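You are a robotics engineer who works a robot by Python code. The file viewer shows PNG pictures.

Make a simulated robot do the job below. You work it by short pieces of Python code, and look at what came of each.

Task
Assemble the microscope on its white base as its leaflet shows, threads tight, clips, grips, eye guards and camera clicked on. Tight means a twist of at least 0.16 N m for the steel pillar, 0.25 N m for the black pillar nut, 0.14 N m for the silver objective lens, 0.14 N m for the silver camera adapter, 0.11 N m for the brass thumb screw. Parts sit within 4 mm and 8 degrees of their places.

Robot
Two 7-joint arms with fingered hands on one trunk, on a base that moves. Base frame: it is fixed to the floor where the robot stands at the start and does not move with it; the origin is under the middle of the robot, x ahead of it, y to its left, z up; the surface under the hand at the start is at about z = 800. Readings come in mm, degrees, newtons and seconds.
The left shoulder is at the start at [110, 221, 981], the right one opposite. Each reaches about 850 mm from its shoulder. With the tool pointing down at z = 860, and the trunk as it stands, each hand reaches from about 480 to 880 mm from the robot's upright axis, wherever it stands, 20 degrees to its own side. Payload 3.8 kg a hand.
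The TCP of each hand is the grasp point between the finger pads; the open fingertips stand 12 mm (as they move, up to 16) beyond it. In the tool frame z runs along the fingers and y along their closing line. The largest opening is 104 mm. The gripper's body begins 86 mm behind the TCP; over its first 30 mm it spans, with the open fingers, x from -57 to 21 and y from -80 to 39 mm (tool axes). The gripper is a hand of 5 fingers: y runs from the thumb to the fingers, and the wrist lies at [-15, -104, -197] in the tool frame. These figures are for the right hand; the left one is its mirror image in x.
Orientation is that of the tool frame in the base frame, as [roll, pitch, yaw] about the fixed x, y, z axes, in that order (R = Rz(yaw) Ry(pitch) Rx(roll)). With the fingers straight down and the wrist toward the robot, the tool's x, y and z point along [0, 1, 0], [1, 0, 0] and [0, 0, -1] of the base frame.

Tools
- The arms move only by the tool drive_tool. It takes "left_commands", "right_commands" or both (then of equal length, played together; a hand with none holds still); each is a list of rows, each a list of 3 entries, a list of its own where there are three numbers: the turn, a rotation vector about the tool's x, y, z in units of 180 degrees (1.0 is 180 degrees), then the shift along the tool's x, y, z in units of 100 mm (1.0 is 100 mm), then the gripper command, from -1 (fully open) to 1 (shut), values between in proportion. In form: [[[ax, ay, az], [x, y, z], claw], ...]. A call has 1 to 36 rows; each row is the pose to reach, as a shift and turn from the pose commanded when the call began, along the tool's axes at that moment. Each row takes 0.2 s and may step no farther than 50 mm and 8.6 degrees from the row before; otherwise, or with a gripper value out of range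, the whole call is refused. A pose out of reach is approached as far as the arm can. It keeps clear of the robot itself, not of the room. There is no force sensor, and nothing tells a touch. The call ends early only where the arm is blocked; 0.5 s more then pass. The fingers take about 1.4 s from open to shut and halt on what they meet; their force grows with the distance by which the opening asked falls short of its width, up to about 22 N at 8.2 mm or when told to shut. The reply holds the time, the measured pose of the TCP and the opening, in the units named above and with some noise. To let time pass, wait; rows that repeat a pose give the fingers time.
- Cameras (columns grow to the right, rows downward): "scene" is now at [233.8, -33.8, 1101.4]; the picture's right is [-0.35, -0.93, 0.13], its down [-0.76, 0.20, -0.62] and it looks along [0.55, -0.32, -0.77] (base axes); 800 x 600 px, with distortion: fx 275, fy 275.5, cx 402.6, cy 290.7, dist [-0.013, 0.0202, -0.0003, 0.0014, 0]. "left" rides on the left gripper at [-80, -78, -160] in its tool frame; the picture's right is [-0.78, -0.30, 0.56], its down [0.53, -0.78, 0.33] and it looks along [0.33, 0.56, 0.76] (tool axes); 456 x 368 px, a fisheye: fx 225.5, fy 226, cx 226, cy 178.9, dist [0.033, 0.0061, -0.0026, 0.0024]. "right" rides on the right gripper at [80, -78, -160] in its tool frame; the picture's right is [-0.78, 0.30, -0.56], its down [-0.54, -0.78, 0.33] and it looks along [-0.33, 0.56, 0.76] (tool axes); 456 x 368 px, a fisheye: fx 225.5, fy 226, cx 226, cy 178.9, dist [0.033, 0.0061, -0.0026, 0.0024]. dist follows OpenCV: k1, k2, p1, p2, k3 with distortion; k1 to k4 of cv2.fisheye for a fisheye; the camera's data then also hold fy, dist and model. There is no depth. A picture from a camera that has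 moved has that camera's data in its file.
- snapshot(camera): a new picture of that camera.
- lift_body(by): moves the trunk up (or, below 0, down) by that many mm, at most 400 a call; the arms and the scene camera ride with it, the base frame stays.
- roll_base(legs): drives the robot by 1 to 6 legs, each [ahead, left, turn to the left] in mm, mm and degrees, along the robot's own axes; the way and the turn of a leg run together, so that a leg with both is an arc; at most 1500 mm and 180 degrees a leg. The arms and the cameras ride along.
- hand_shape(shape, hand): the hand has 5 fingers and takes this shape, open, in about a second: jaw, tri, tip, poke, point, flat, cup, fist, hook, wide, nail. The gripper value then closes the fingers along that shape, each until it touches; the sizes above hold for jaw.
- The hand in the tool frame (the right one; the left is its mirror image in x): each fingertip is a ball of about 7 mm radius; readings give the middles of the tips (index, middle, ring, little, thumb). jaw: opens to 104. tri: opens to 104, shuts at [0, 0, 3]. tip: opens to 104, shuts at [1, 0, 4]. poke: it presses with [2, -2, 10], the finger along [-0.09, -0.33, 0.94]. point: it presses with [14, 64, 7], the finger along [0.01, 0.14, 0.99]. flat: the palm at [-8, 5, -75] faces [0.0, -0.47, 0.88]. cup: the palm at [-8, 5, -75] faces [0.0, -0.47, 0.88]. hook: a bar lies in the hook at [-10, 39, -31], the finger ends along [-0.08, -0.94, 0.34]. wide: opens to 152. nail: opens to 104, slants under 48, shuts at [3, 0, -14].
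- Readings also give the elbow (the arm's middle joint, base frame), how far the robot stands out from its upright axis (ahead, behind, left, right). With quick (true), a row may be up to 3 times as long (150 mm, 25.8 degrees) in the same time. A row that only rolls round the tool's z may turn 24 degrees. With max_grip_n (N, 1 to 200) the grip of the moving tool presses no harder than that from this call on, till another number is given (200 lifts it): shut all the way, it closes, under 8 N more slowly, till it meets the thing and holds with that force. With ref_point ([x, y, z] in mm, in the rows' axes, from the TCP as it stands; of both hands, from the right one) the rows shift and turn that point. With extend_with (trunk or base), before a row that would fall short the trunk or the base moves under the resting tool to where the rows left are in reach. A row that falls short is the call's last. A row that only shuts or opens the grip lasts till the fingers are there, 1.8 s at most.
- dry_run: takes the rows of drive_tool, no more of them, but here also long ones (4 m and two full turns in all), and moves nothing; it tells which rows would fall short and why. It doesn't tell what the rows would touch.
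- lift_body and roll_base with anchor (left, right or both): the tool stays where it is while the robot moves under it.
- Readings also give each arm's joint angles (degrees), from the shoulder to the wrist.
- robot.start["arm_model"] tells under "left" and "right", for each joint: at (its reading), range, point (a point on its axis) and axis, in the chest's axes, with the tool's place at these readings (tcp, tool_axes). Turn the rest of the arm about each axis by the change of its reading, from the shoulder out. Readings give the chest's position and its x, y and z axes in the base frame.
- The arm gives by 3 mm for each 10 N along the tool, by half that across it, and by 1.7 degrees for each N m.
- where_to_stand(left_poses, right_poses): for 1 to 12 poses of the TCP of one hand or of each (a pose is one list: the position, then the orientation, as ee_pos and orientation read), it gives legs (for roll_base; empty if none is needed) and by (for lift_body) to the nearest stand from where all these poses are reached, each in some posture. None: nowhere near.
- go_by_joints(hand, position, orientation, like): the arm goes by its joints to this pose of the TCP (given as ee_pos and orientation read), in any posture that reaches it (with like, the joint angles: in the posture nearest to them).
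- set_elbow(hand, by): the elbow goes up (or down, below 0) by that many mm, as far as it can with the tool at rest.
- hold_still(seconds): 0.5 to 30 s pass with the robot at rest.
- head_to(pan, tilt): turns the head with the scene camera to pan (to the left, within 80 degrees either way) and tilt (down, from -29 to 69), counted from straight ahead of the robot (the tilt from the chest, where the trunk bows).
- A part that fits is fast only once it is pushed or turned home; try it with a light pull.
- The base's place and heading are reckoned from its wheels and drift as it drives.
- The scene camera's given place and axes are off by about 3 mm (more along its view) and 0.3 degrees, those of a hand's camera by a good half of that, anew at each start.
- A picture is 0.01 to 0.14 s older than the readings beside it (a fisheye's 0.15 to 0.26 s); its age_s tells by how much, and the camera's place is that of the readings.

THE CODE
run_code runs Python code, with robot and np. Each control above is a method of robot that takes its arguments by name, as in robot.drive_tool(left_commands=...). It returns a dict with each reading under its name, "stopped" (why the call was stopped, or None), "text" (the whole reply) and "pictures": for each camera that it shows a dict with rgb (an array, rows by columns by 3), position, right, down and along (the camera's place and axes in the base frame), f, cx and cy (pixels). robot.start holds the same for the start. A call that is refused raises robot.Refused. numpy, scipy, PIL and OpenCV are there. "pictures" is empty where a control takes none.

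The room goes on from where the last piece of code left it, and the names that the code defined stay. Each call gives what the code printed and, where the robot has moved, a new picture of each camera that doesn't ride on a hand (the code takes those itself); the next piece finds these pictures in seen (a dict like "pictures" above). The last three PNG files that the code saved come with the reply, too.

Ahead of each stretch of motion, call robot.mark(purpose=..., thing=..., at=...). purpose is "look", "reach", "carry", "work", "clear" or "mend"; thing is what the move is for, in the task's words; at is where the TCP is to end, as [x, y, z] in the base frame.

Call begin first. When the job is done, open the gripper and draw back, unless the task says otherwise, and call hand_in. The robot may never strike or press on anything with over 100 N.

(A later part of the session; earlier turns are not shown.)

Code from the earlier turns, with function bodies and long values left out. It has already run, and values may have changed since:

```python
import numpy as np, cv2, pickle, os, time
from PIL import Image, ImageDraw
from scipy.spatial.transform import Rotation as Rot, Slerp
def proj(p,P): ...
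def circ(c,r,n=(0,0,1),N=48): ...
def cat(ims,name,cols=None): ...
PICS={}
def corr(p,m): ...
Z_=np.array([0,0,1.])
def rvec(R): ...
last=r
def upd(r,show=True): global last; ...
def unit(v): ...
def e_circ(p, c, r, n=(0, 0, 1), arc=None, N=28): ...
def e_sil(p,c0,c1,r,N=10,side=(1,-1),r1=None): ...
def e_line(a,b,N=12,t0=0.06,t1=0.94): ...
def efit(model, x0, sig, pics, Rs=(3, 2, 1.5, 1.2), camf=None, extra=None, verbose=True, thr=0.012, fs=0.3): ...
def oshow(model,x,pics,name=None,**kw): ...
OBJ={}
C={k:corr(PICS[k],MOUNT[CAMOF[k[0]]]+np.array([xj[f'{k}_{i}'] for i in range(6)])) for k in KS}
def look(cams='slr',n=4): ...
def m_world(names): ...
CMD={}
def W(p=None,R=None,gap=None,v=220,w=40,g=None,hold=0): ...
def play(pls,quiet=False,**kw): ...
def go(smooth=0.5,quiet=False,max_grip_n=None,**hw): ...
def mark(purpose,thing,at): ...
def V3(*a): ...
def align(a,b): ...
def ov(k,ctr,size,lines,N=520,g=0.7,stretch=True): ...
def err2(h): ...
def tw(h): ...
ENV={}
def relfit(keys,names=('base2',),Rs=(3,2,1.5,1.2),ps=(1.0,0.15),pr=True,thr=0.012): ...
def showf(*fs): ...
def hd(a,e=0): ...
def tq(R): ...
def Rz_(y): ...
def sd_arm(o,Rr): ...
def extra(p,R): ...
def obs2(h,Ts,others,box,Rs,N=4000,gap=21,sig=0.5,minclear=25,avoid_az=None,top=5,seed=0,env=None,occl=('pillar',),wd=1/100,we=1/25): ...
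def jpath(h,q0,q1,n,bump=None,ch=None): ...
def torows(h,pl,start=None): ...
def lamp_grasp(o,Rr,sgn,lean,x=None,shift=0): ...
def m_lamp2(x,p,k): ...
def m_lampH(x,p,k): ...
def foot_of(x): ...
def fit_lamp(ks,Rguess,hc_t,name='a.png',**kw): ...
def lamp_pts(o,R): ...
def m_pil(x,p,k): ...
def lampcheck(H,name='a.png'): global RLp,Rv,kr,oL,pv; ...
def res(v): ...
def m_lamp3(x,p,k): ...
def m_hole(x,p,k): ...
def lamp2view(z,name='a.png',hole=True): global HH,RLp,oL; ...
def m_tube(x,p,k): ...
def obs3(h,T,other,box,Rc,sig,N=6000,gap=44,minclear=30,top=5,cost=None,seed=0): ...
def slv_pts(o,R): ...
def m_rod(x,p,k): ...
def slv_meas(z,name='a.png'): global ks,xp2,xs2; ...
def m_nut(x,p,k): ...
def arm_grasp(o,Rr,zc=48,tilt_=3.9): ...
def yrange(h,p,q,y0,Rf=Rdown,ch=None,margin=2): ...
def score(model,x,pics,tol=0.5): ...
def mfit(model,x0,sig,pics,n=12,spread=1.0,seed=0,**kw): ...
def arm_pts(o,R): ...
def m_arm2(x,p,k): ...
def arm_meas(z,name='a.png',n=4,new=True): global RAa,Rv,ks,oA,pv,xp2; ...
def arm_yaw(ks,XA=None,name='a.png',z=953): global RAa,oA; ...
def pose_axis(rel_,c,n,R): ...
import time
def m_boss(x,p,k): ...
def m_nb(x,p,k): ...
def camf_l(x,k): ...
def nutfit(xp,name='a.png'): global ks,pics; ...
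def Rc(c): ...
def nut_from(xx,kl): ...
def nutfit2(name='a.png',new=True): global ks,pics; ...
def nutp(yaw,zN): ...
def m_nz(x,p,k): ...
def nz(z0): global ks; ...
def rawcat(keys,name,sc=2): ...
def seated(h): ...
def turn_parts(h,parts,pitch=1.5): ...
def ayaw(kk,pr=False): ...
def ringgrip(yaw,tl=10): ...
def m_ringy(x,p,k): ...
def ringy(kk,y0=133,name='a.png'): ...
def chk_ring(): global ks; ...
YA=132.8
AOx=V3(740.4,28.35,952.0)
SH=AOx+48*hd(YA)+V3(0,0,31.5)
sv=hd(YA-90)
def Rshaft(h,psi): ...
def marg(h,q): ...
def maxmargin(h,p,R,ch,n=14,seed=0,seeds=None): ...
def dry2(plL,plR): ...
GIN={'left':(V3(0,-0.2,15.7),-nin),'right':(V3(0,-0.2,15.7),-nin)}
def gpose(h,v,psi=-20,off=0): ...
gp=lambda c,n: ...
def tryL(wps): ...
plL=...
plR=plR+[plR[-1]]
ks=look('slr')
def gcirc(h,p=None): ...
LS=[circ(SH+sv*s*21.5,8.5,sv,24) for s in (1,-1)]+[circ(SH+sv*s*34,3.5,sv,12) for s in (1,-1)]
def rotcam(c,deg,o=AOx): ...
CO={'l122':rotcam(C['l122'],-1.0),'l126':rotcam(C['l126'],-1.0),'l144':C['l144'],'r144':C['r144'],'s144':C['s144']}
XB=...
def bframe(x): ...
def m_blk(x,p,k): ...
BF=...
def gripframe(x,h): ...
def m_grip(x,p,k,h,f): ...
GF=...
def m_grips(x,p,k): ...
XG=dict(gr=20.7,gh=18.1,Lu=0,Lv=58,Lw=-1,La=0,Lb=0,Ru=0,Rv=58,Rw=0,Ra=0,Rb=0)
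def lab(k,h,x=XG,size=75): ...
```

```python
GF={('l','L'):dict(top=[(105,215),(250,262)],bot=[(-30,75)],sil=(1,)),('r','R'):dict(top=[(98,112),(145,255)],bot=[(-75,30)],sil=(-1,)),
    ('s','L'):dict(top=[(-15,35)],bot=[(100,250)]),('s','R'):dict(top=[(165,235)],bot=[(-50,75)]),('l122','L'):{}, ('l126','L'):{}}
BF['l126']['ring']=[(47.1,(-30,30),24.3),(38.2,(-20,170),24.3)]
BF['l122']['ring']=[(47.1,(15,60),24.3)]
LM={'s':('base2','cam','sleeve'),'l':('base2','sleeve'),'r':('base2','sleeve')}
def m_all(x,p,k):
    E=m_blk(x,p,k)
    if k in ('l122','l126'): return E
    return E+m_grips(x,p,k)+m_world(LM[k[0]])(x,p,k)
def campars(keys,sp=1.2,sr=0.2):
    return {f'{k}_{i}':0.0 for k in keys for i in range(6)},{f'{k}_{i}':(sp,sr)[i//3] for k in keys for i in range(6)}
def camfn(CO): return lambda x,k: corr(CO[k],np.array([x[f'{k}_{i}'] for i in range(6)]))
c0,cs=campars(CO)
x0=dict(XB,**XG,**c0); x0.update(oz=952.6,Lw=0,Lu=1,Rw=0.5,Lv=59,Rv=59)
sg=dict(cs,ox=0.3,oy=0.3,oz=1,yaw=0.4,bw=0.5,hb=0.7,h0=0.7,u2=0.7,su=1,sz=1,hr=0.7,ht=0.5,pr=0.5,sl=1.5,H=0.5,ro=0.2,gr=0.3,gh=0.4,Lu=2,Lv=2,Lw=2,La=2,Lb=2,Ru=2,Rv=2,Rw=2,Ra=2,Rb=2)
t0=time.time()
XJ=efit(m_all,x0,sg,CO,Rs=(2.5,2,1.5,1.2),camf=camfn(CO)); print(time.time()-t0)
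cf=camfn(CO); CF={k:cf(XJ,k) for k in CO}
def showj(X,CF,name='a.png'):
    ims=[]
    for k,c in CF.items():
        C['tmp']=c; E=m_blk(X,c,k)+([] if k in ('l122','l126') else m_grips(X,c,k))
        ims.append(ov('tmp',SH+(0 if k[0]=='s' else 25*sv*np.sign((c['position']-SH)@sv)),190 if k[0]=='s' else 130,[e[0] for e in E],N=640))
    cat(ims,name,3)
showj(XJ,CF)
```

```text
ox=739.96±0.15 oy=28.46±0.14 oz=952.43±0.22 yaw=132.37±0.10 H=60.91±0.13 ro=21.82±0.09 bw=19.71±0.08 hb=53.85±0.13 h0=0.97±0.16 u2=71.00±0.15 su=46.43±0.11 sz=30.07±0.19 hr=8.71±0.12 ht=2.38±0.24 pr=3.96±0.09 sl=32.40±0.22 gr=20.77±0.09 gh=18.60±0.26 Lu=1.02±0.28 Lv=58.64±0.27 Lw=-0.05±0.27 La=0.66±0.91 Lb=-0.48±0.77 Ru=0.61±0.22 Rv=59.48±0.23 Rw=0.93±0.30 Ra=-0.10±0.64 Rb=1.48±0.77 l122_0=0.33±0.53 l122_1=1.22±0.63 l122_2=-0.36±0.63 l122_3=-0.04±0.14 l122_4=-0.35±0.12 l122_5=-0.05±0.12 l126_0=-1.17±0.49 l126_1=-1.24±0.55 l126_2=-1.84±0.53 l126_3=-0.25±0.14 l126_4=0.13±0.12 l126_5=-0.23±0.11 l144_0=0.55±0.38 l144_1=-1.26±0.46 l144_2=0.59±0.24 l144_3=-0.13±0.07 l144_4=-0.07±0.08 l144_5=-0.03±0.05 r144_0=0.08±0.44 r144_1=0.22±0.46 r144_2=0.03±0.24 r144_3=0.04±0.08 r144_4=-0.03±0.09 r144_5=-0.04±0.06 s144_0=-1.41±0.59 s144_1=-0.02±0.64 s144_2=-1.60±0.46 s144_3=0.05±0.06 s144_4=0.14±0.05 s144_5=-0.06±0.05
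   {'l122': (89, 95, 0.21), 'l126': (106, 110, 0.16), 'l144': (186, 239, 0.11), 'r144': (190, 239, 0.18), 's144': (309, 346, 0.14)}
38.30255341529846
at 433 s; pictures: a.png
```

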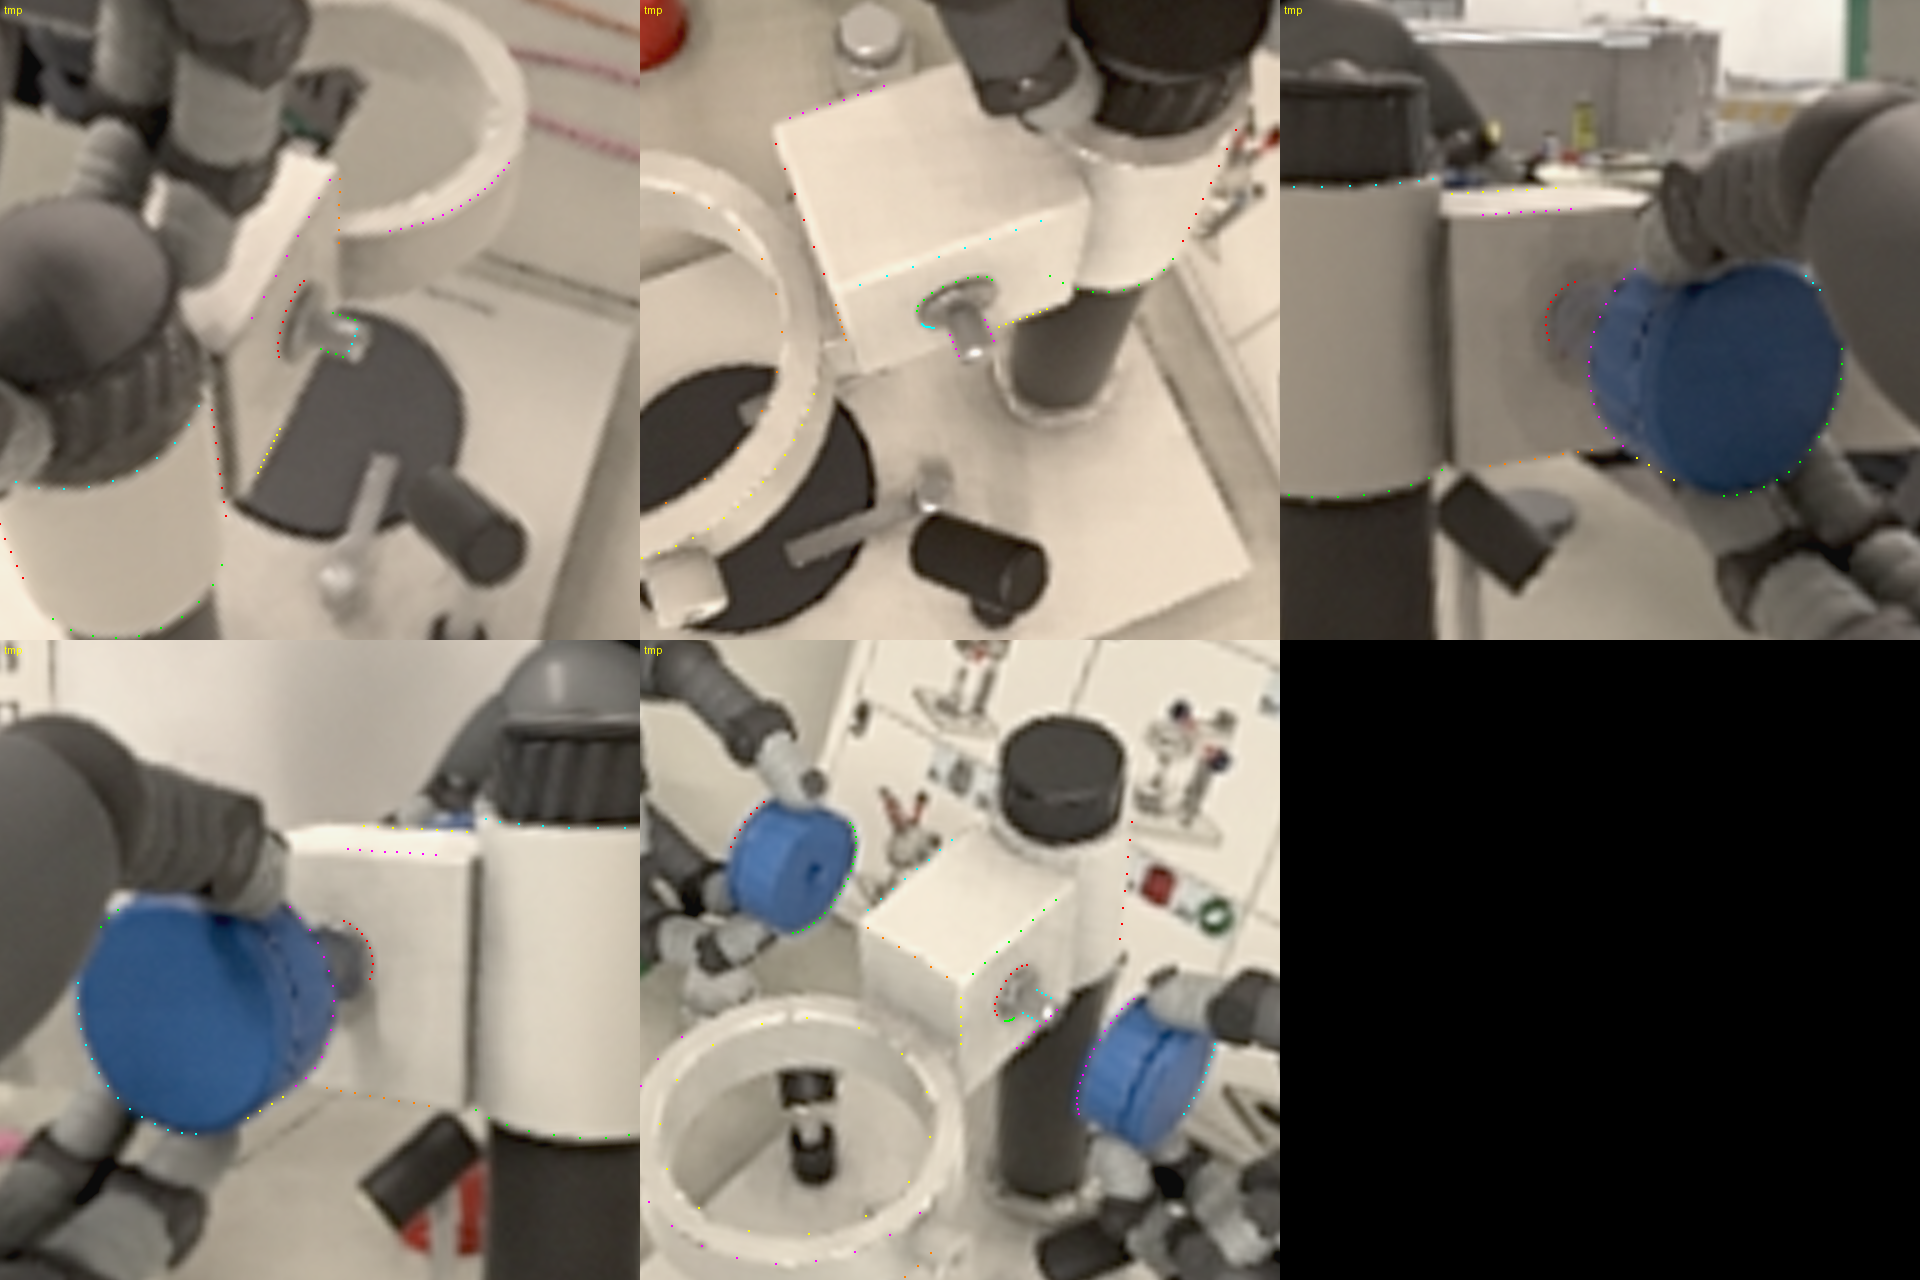

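```python
XB={k:float(XJ[k]) for k in XB}; XB['sl']=33.5
GP0={h:gripframe(XJ,h) for h in 'LR'}
AOx,a_,b_=bframe(XB); YA=XB['yaw']; sv=b_; SH=AOx+XB['su']*a_+V3(0,0,XB['sz']); print(SH,YA)
OBJ['blk']=(m_blk,XB,None,None); ENV['arm']=sd_arm(AOx,Rz_(YA))
HN={'L':'left','R':'right'}
def gmove(h,cur,v,frac=1.0,lat=1.0):
    c,n=cur; s=1 if h=='L' else -1; p,R=CMD[HN[h]]
    Q=Rot.from_rotvec(frac*rvec(align(n,s*sv))).as_matrix()
    d=SH+s*sv*v-c; da=sv*(d@sv); tgt=c+da+(d-da)*lat
    return tgt+Q@(p-c),Q@R
fL=gmove('L',GP0['L'],37,0.7); fR=gmove('R',GP0['R'],37,0.7)
go(left=[W(*fL,v=45,hold=0.2)],right=[W(*fR,v=45,hold=0.2)])
def gfit(v0=(37,37),name='a.png',new=True,tilt=1.2):
    global ks,XGf
    if new:
        ks=look('slr'); relfit(ks[:1],names=('base2','cam','sleeve','blk'),ps=(1.2,0.2)); relfit(ks[1:],names=('base2','sleeve','blk'),ps=(1.5,0.3))
    x=dict(gr=20.77,gh=18.6,Lu=0,Lv=v0[0],Lw=0,La=0,Lb=0,Ru=0,Rv=v0[1],Rw=0,Ra=0,Rb=0)
    for h,kh in (('L',ks[1]),('R',ks[2])):
        m=lambda x,p,k:m_grip(x,p,k,h,GF.get((k,h),GF.get((k[0],h))))
        x=mfit(m,x,{h+'u':1.5,h+'v':2,h+'w':1.5,h+'a':tilt,h+'b':tilt},{k:C[k] for k in (ks[0],kh)},n=5,spread=0.6,Rs=(2.5,1.5,1.2))
    XGf=x
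    cat([ov(k,SH+(0 if k[0]=='s' else 25*sv*np.sign((C[k]['position']-SH)@sv)),150 if k[0]=='s' else 120,[e[0] for e in m_blk(XB,C[k],k)+m_grips(x,C[k],k)],N=660) for k in ks],name,3)
    return x
BF['l']=dict(bsil=(-1,),bbot=(-60,60),btop=(-60,60),topfar=(30,55),top=(23,38),bot=(23,40))
BF['r']=dict(bsil=(1,),bbot=(-60,60),btop=(-60,60),topfar=(30,55),top=(23,38),bot=(23,40))
BF['s']=dict(bsil=(1,),top=(25,68),topfar=(25,68),end=1,vert=(27,50),ring=[(47.1,(-140,30),24.3),(38.2,(-170,170),24.3),(47.1,(-45,45),0)])
GF[('s','L')]=dict(top=[(-15,35)],bot=[(100,135)],sil=(-1,))
x=gfit()
```

```text
[708.67  62.77 982.51] 132.36776544895017
l t 434.4 p [746.27  97.61 982.49] z [-0.746, -0.665, -0.034] yaw 126.2 err [-1.68  0.67 -0.48] [-0.31  0.05  0.34] gap 32.5 q [93, 72, -117, 81, -33, 84, -93] elb [700, 419, 1240]
r t 434.4 p [670.24  28.1  982.09] z [0.731, 0.682, -0.02] yaw 136.1 err [-1.1   0.39  0.44] [-0.26  0.14 -0.1 ] gap 32.1 q [61, 24, -80, 97, 96, -45, 160] elb [242, -250, 1107]
s145 [-1.62  0.23 -1.46  0.12  0.13 -0.1 ] n 194 / 257 med 0.14
l145 [ 1.04  2.15 -1.43 -0.07 -0.13  0.14] n 123 / 192 med 0.18
r145 [-0.33  0.46 -0.67  0.1  -0.03  0.14] n 113 / 192 med 0.21
Lu=1.35±0.25 Lv=36.30±0.24 Lw=1.19±0.15 La=0.04±0.90 Lb=-2.86±0.86
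   {'s145': (16, 16, 0.1), 'l145': (35, 37, 0.21)}
score (43, 53)
Ru=-1.02±0.12 Rv=37.24±0.12 Rw=-0.92±0.15 Ra=-0.54±0.58 Rb=1.11±0.57
   {'s145': (27, 27, 0.05), 'r145': (35, 37, 0.11)}
score (58, 64)
at 434 s; pictures: scene, a.png
```

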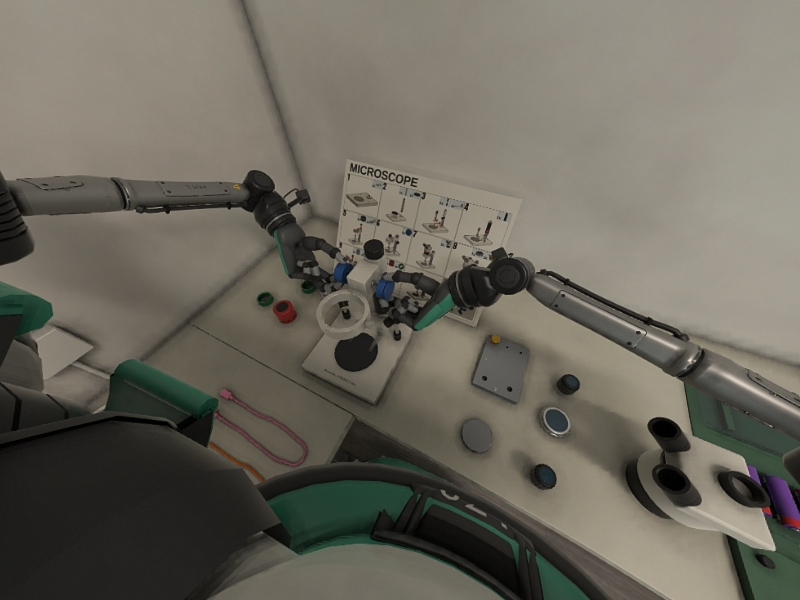

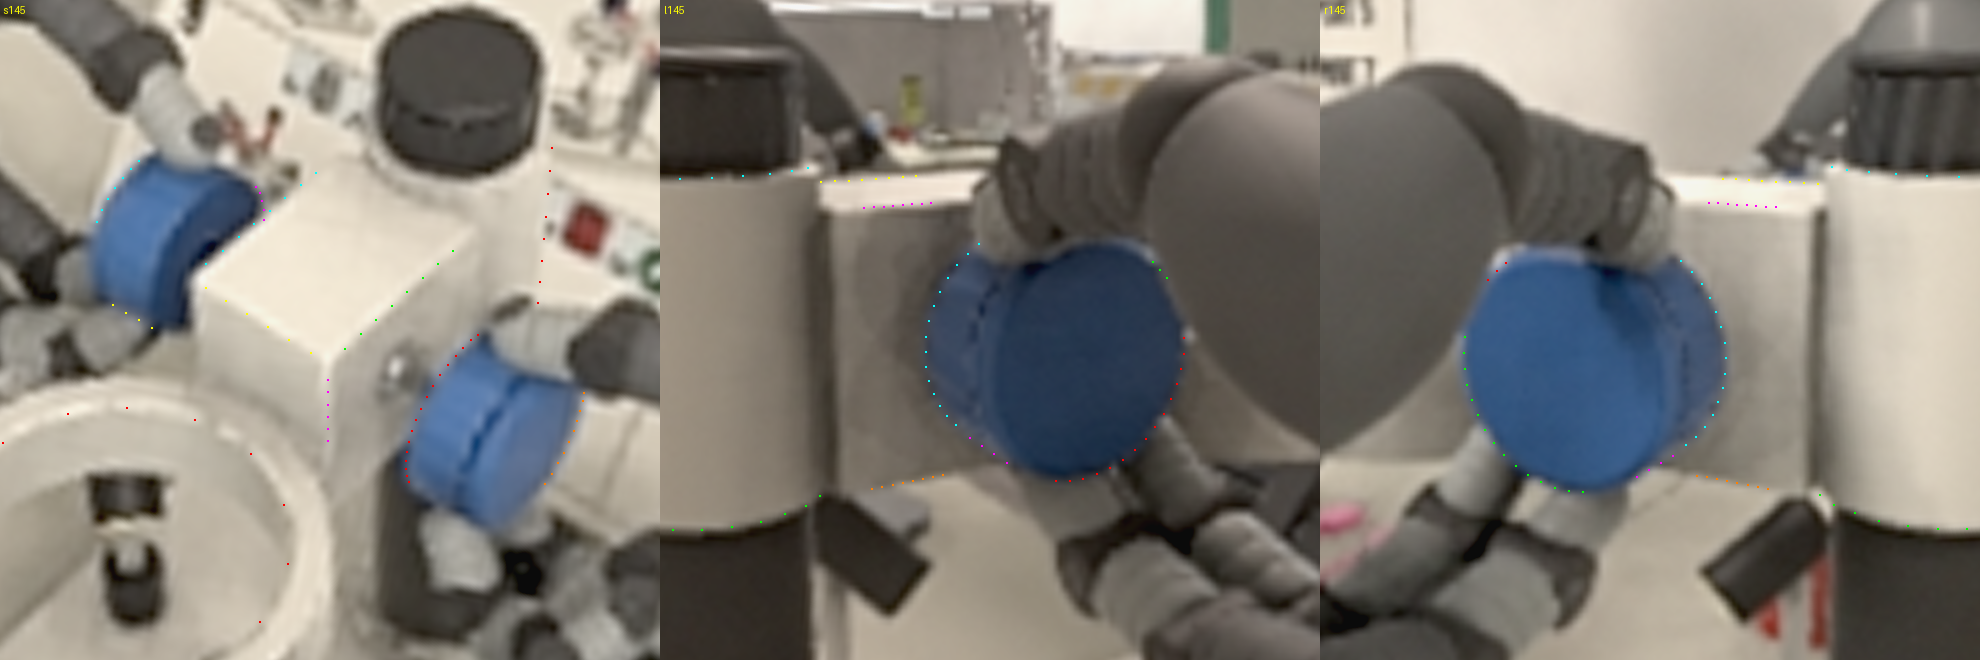

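```python
GC={h:(Rc(CF[k]).T@(GP0[h][0]-CF[k]['position']),Rc(CF[k]).T@GP0[h][1]) for h,k in (('L','l144'),('R','r144'))}
def g_rigid(ks):
    out={}
    for h,k in (('L',ks[1]),('R',ks[2])):
        c=C[k]['position']+Rc(C[k])@GC[h][0]; n=Rc(C[k])@GC[h][1]; d=c-SH; out[h]=(c,n)
        print(h,'rigid u %.2f v %.2f w %.2f  a %.1f b %.1f'%(d@hd(YA),abs(d@sv),d[2],np.degrees(n@hd(YA)),np.degrees(n[2])))
    return out
gr=g_rigid(ks)
x=gfit(new=False,tilt=0.4)
```

```text
L rigid u 0.92 v 36.64 w 1.14  a 0.6 b -0.5
R rigid u -0.96 v 37.03 w -0.95  a -0.0 b 0.7
Lu=1.02±0.21 Lv=36.66±0.24 Lw=1.11±0.14 La=-0.07±0.39 Lb=-0.58±0.39
   {'s145': (16, 16, 0.21), 'l145': (35, 37, 0.14)}
score (40, 53)
Ru=-1.07±0.11 Rv=37.27±0.12 Rw=-0.77±0.12 Ra=-0.18±0.34 Rb=0.34±0.34
   {'s145': (27, 27, 0.09), 'r145': (36, 37, 0.1)}
score (59, 64)
at 434 s; pictures: a.png
```

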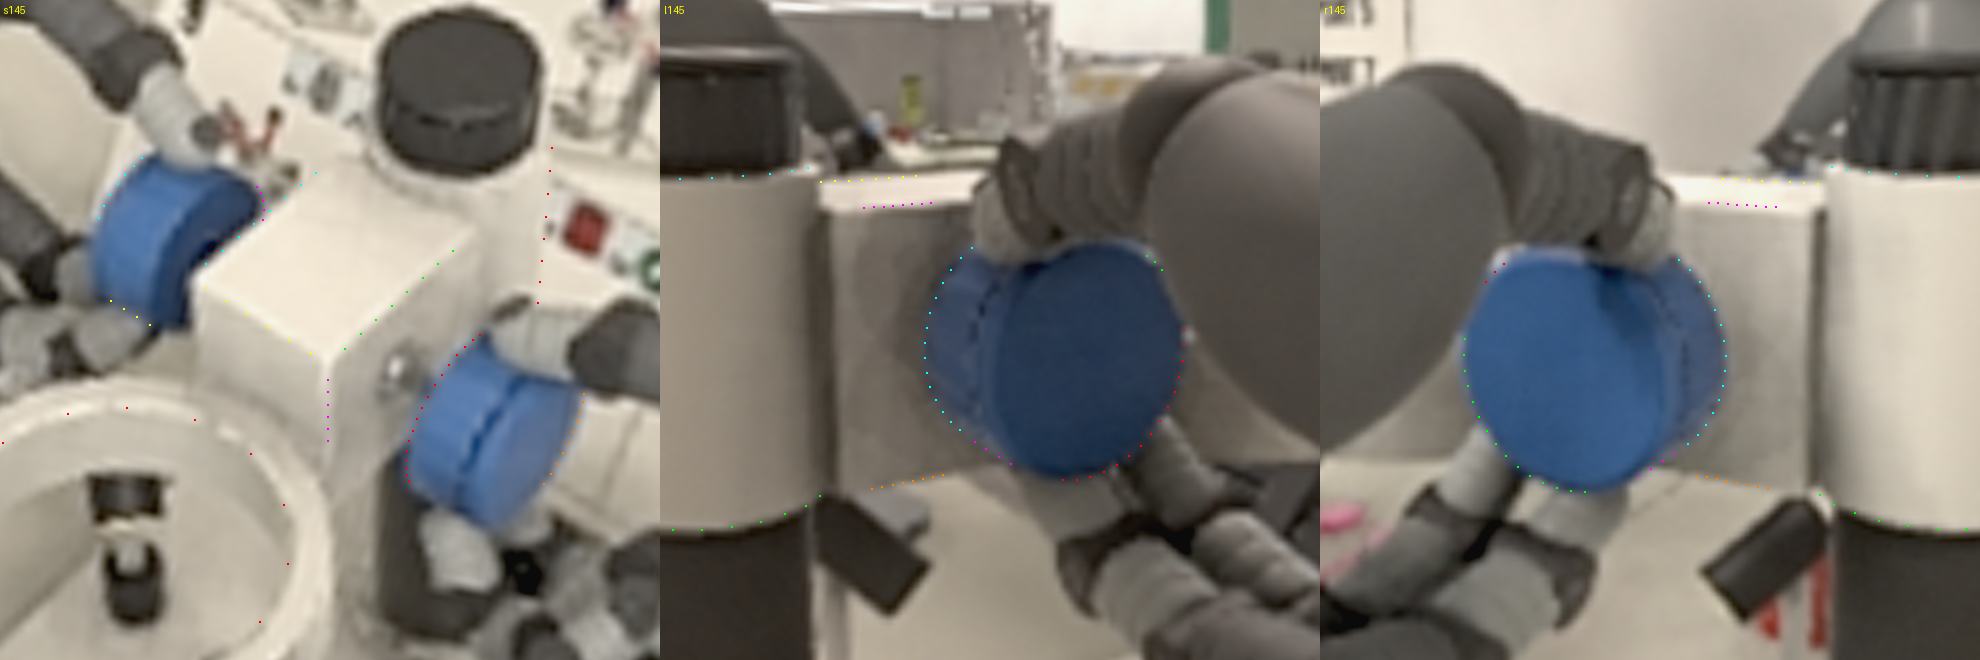

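```python
def gstep(v,lat=0.85,cur=None,speed=20):
    cur=cur or gr
    fL=gmove('L',cur['L'],v[0],0,lat); fR=gmove('R',cur['R'],v[1],0,lat)
    play({'left':[fL+(1.0,)]*2,'right':[fR+(1.0,)]*2},quiet=True)
    x=gfit(v0=v,tilt=0.4); g=g_rigid(ks); tw('left'); tw('right'); return g
gr=gstep((34.5,34.5))
```

```text
s146 [-1.33  1.01 -1.12  0.2   0.09 -0.17] n 177 / 257 med 0.15
l146 [-0.09  1.05 -2.34 -0.08 -0.11  0.09] n 129 / 192 med 0.19
r146 [-0.57 -1.17 -0.74  0.15 -0.05  0.04] n 114 / 192 med 0.22
Lu=-0.23±0.20 Lv=33.89±0.23 Lw=-0.01±0.14 La=-0.15±0.38 Lb=-0.67±0.38
   {'s146': (15, 16, 0.08), 'l146': (37, 37, 0.15)}
score (42, 53)
Ru=0.47±0.11 Rv=34.24±0.13 Rw=0.57±0.13 Ra=-0.34±0.34 Rb=0.19±0.34
   {'s146': (27, 27, 0.09), 'r146': (35, 37, 0.11)}
score (59, 64)
L rigid u -0.33 v 34.02 w 0.10  a 0.6 b -0.5
R rigid u 0.65 v 34.07 w 0.49  a 0.0 b 0.7
   lag deg [-0.19 -0.24 -0.09] pos [-1.71  0.44 -0.73] gap 32.5 tips [ -8.6  22.    3.7  10.4  24.5   3.9  -0.2 -24.4   4.3]
   lag deg [ 0.09 -0.06  0.06] pos [-1.34  0.69  0.97] gap 32.1 tips [ 10.   23.2   3.4  -9.1  23.4   3.7   0.5 -24.9   3. ]
at 435 s; pictures: scene, a.png
```

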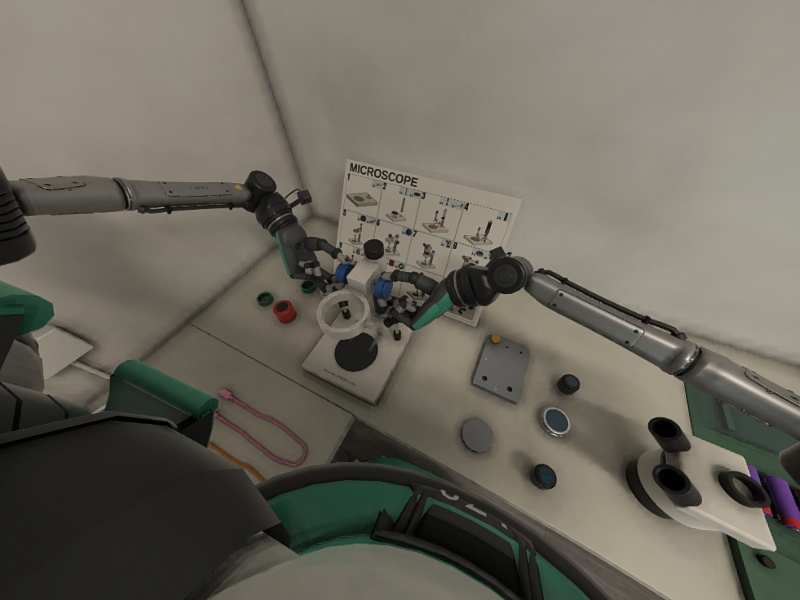

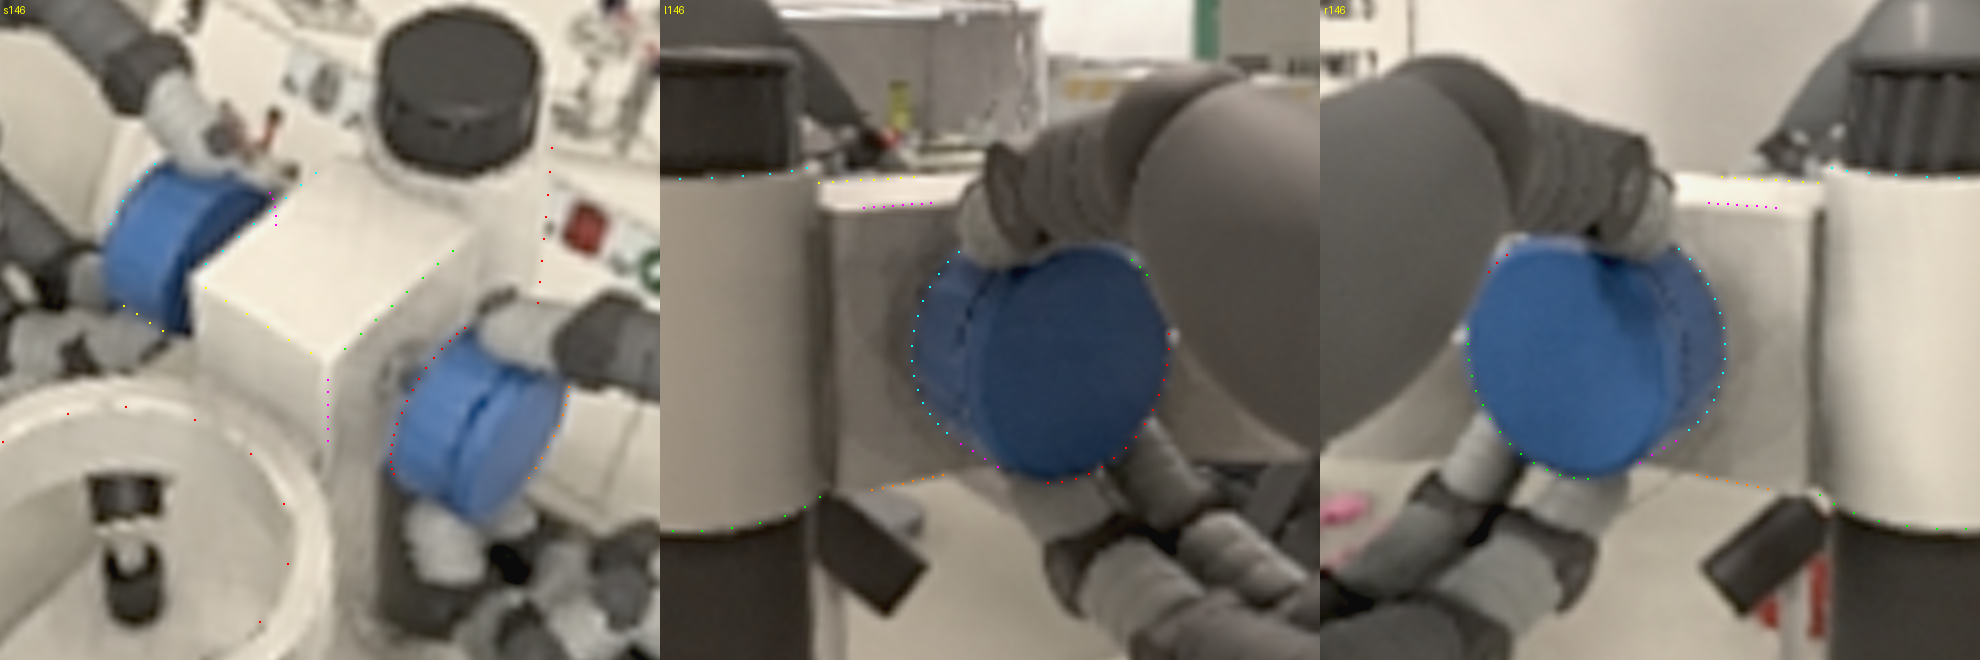

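```python
mark('work','blue grips',SH+sv*38)
GF[('s','L')]=dict(top=[(-15,35)],sil=(-1,))
gr=gstep((31.6,31.6),lat=0.5)
```

```text
s147 [-1.48  0.39 -1.74  0.12  0.13 -0.1 ] n 187 / 257 med 0.14
l147 [-0.64  0.67 -2.56 -0.08 -0.13  0.19] n 132 / 192 med 0.17
r147 [-0.19 -0.83 -2.57  0.06 -0.09  0.09] n 120 / 192 med 0.18
Lu=0.18±0.21 Lv=33.16±0.24 Lw=-0.57±0.14 La=-0.17±0.39 Lb=-0.21±0.38
   {'s147': (11, 11, 0.14), 'l147': (37, 37, 0.19)}
score (37, 48)
Ru=0.87±0.12 Rv=32.18±0.14 Rw=-0.83±0.14 Ra=-0.46±0.35 Rb=0.68±0.35
   {'s147': (25, 27, 0.08), 'r147': (35, 37, 0.19)}
score (54, 64)
L rigid u 0.10 v 33.44 w -0.33  a 0.6 b -0.4
R rigid u 0.16 v 33.56 w -0.17  a -0.0 b 0.7
   lag deg [-0.19 -0.09 -0.1 ] pos [-1.24  0.18 -0.42] gap 32.5 tips [ -8.6  22.    3.7  10.4  24.5   3.9  -0.2 -24.4   4.3]
   lag deg [-0.01 -0.   -0.03] pos [-1.82  0.94  0.11] gap 32.1 tips [ 10.   23.2   3.4  -9.1  23.4   3.7   0.5 -24.9   3. ]
at 436 s; pictures: scene, a.png
```

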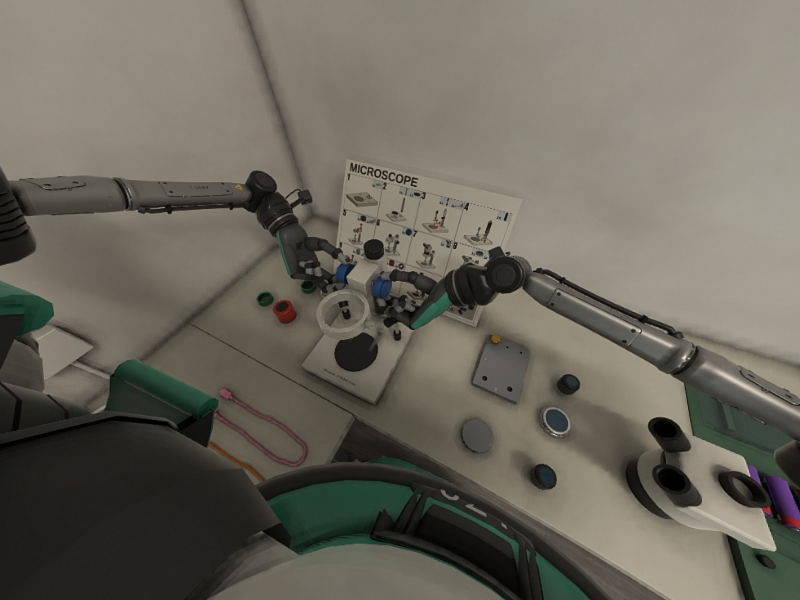

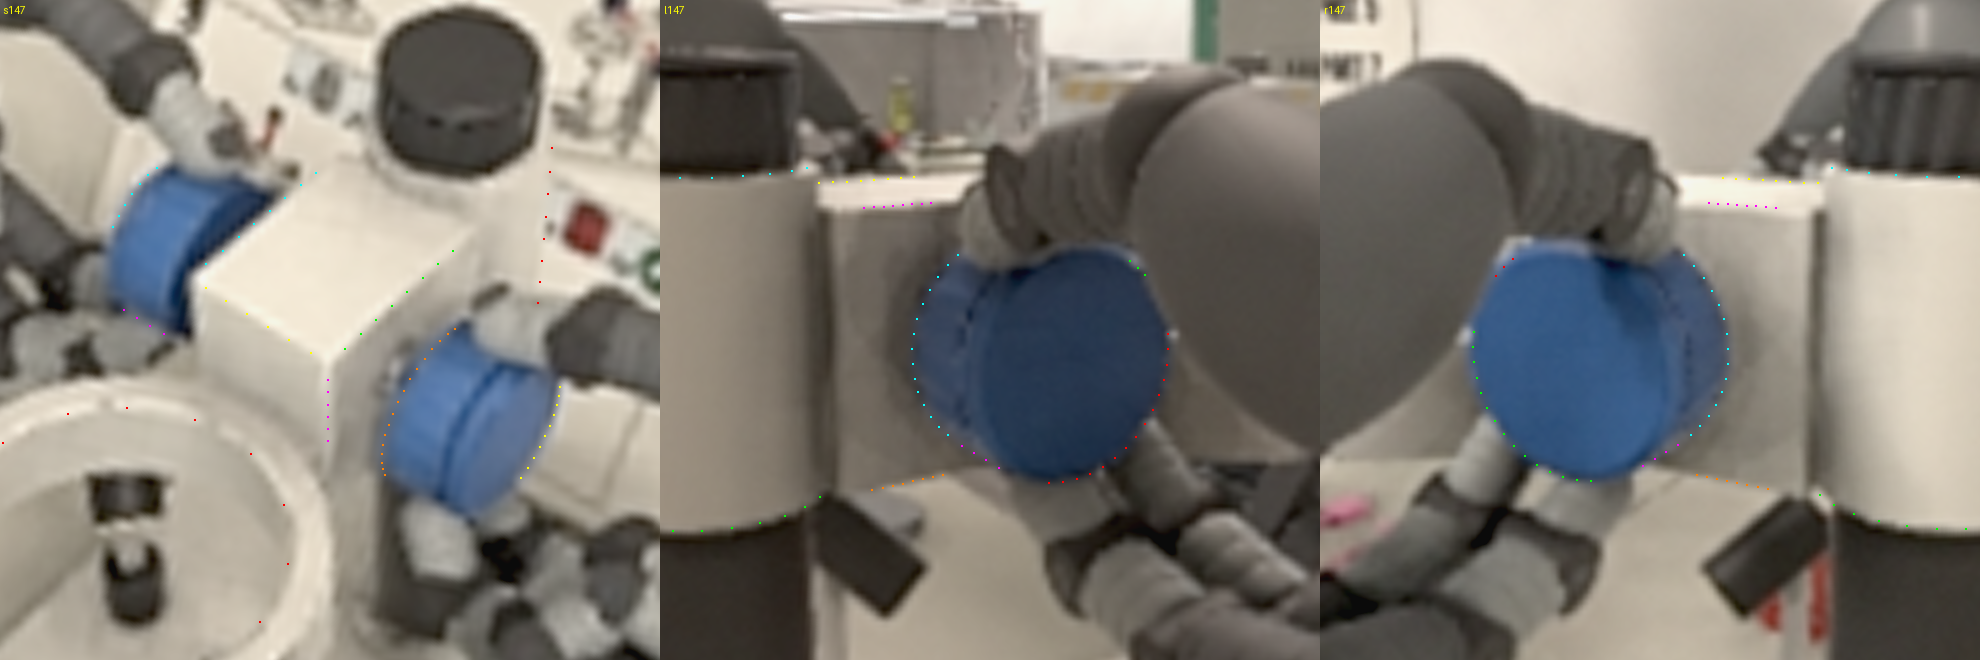

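```python
print([PICS[k].get('age_s') for k in ks])
upd(robot.hold_still(seconds=0.5))
x=gfit(v0=(32,32),tilt=0.4); gr=g_rigid(ks); tw('left'); tw('right'); print([PICS[k].get('age_s') for k in ks])
```

```text
[0.112, 0.232, 0.239]
s148 [-1.65 -0.04 -1.52  0.06  0.15 -0.04] n 183 / 257 med 0.12
l148 [ 0.36  2.04 -1.22 -0.05 -0.09  0.26] n 135 / 192 med 0.18
r148 [-1.72 -0.13 -0.78  0.08 -0.03  0.12] n 118 / 192 med 0.19
Lu=-0.13±0.21 Lv=31.99±0.24 Lw=0.08±0.15 La=0.01±0.39 Lb=0.01±0.38
   {'s148': (10, 11, 0.13), 'l148': (35, 37, 0.2)}
score (32, 48)
Ru=-0.10±0.12 Rv=31.79±0.13 Rw=-0.08±0.13 Ra=-0.37±0.34 Rb=0.04±0.34
   {'s148': (26, 27, 0.11), 'r148': (37, 37, 0.07)}
score (58, 64)
L rigid u 0.19 v 31.52 w 0.03  a 0.6 b -0.4
R rigid u 0.14 v 31.41 w -0.31  a -0.0 b 0.7
   lag deg [ 0.01 -0.09 -0.1 ] pos [-1.18  0.36 -0.65] gap 31.5 tips [ -8.4  21.9   4.3   8.6  23.7   3.6   1.  -26.2   2.5]
   lag deg [0.09 0.01 0.06] pos [-1.98  0.57 -0.22] gap 32.1 tips [ 10.   23.2   3.4  -9.1  23.4   3.7   0.5 -24.9   3. ]
[0.121, 0.241, 0.213]
at 436 s; pictures: scene, a.png
```

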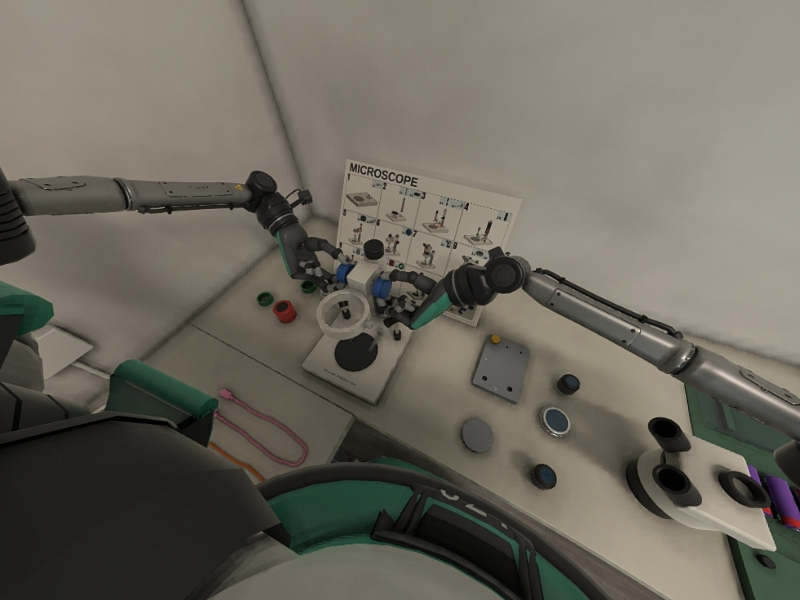

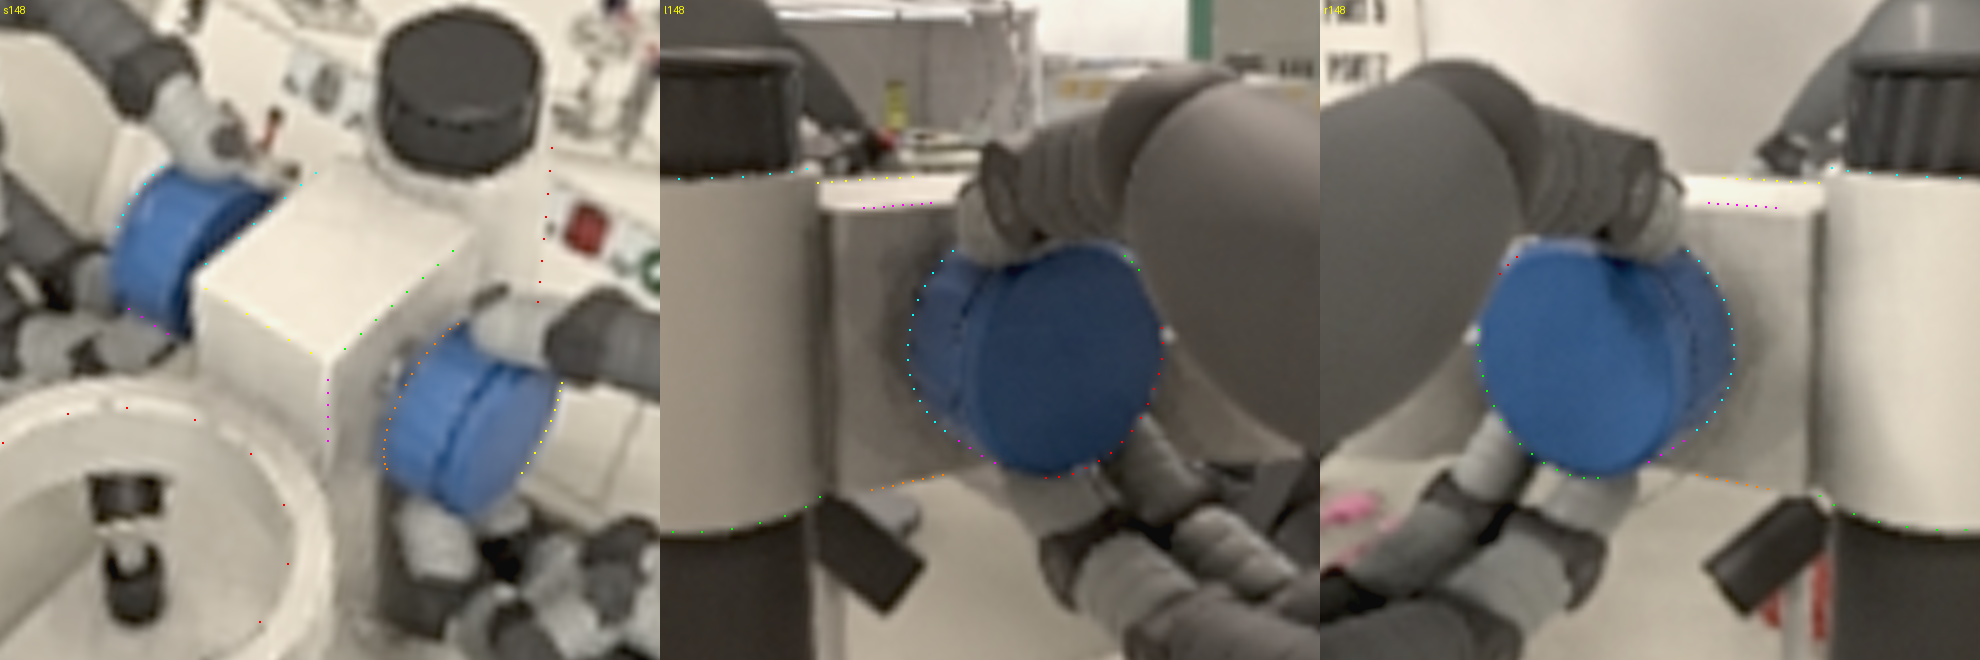

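```python
def gpush(d,force=None):
    kw={} if force is None else dict(max_grip_n=force)
    n=max(1,int(np.ceil(abs(max(d,key=abs))/2.1)))
    pL,RL=CMD['left']; pR,RR=CMD['right']
    a=[(pL-sv*d[0]*(i+1)/n,RL,1.0) for i in range(n)]; b=[(pR+sv*d[1]*(i+1)/n,RR,1.0) for i in range(n)]
    play({'left':a+[a[-1]]*2,'right':b+[b[-1]]*2},quiet=True,**kw)
    VC[0]-=d[0]; VC[1]-=d[1]
    x=gfit(v0=(max(VC[0],23),max(VC[1],23)),tilt=0.4); g=g_rigid(ks); print('cmd v',VC)
    for h in ('left','right'): e=np.mean([q[0] for q in err2(h)],0); print(h,'read err along sv %.2f'%(e@sv),last[h+'_finger_gap'])
    return g
VC=[31.6,31.6]
gr=gpush((4,4),force=22)
```

```text
s149 [-1.6   0.33 -1.68  0.12  0.14 -0.12] n 183 / 257 med 0.15
l149 [ 0.7   0.09 -1.22 -0.14 -0.21  0.11] n 138 / 192 med 0.16
r149 [-0.79  0.73 -1.03 -0.   -0.08  0.15] n 125 / 192 med 0.19
Lu=-0.15±0.20 Lv=28.22±0.23 Lw=0.16±0.14 La=-0.08±0.39 Lb=-0.13±0.38
   {'s149': (11, 11, 0.12), 'l149': (37, 37, 0.2)}
score (37, 48)
Ru=-0.11±0.13 Rv=28.74±0.15 Rw=-0.04±0.14 Ra=-0.04±0.35 Rb=0.31±0.35
   {'s149': (27, 27, 0.15), 'r149': (36, 37, 0.12)}
score (52, 64)
L rigid u -0.38 v 28.10 w -0.63  a 0.5 b -0.5
R rigid u -0.08 v 28.65 w -0.01  a -0.0 b 0.7
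cmd v [27.6, 27.6]
left read err along sv -0.42 31.5
right read err along sv -1.50 31.4
at 437 s; pictures: scene, a.png
```

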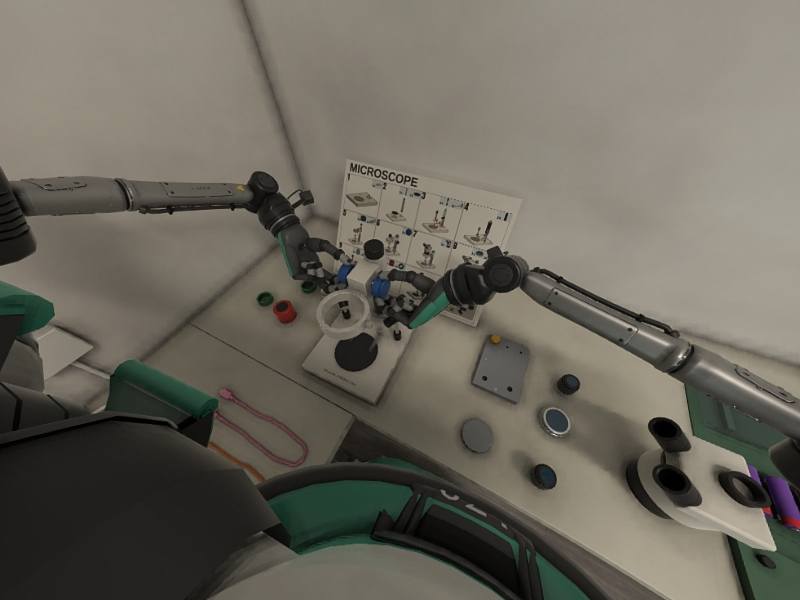

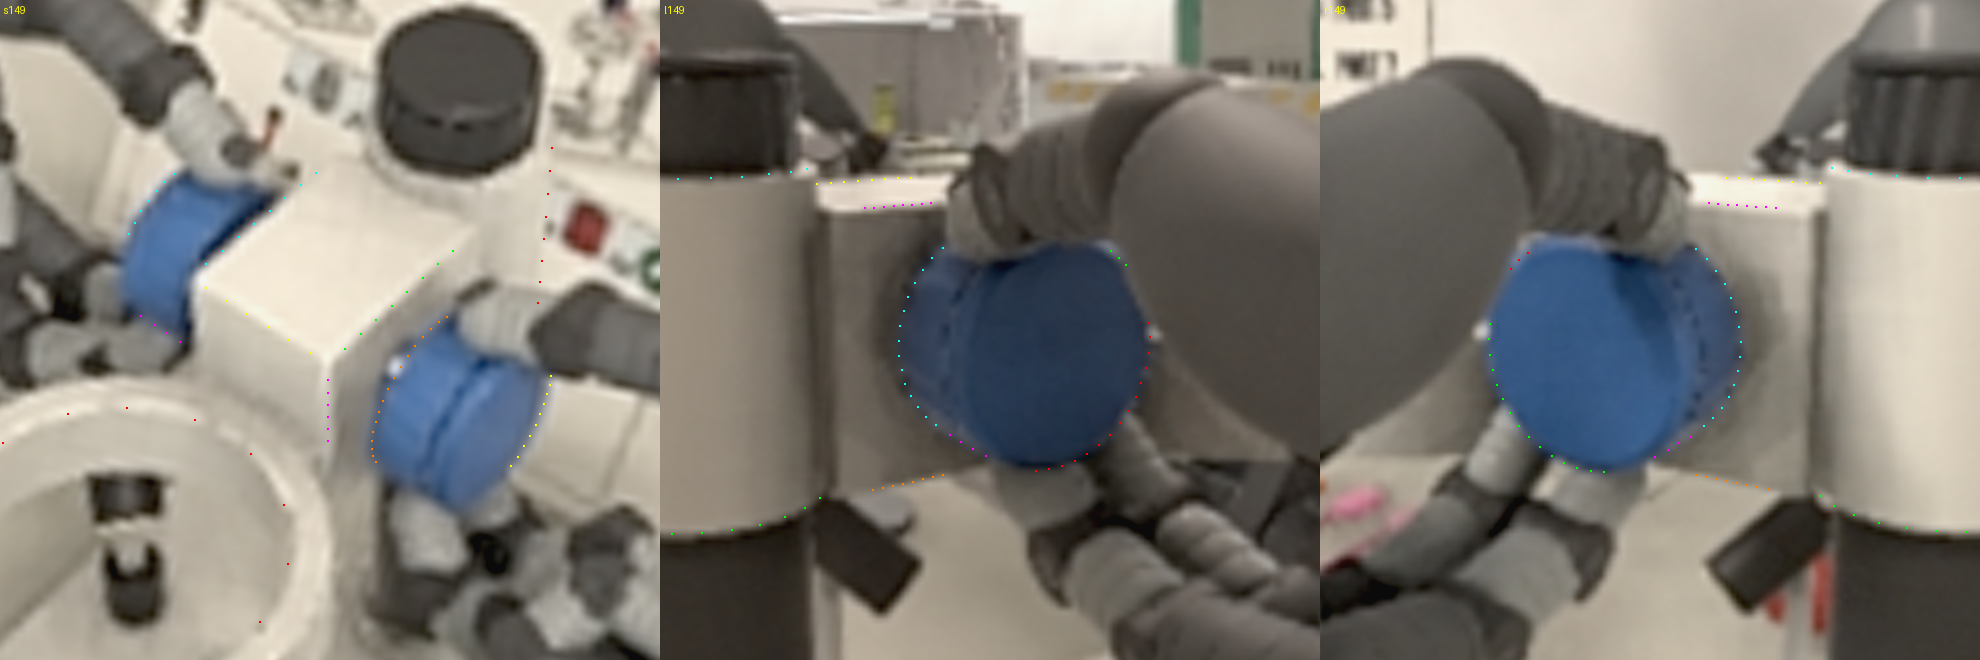

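```python
gr=gpush((3,3))
```

```text
s150 [-1.53  0.94 -1.48  0.2   0.12 -0.18] n 185 / 257 med 0.19
l150 [-0.77  1.5  -2.12 -0.07 -0.12  0.12] n 142 / 192 med 0.15
r150 [-0.43 -0.23 -0.29  0.18 -0.05 -0.  ] n 125 / 192 med 0.18
Lu=-0.32±0.20 Lv=25.68±0.23 Lw=0.41±0.13 La=-0.16±0.39 Lb=-0.30±0.38
   {'s150': (11, 11, 0.03), 'l150': (33, 37, 0.18)}
score (34, 48)
Ru=-0.29±0.13 Rv=25.06±0.13 Rw=-0.44±0.15 Ra=0.06±0.35 Rb=0.48±0.35
   {'s150': (26, 27, 0.06), 'r150': (36, 37, 0.22)}
score (52, 64)
L rigid u -0.35 v 25.16 w -0.53  a 0.6 b -0.4
R rigid u -0.31 v 24.87 w -0.59  a -0.1 b 0.7
cmd v [24.6, 24.6]
left read err along sv -0.46 31.9
right read err along sv -1.04 31.4
at 438 s; pictures: scene, a.png
```

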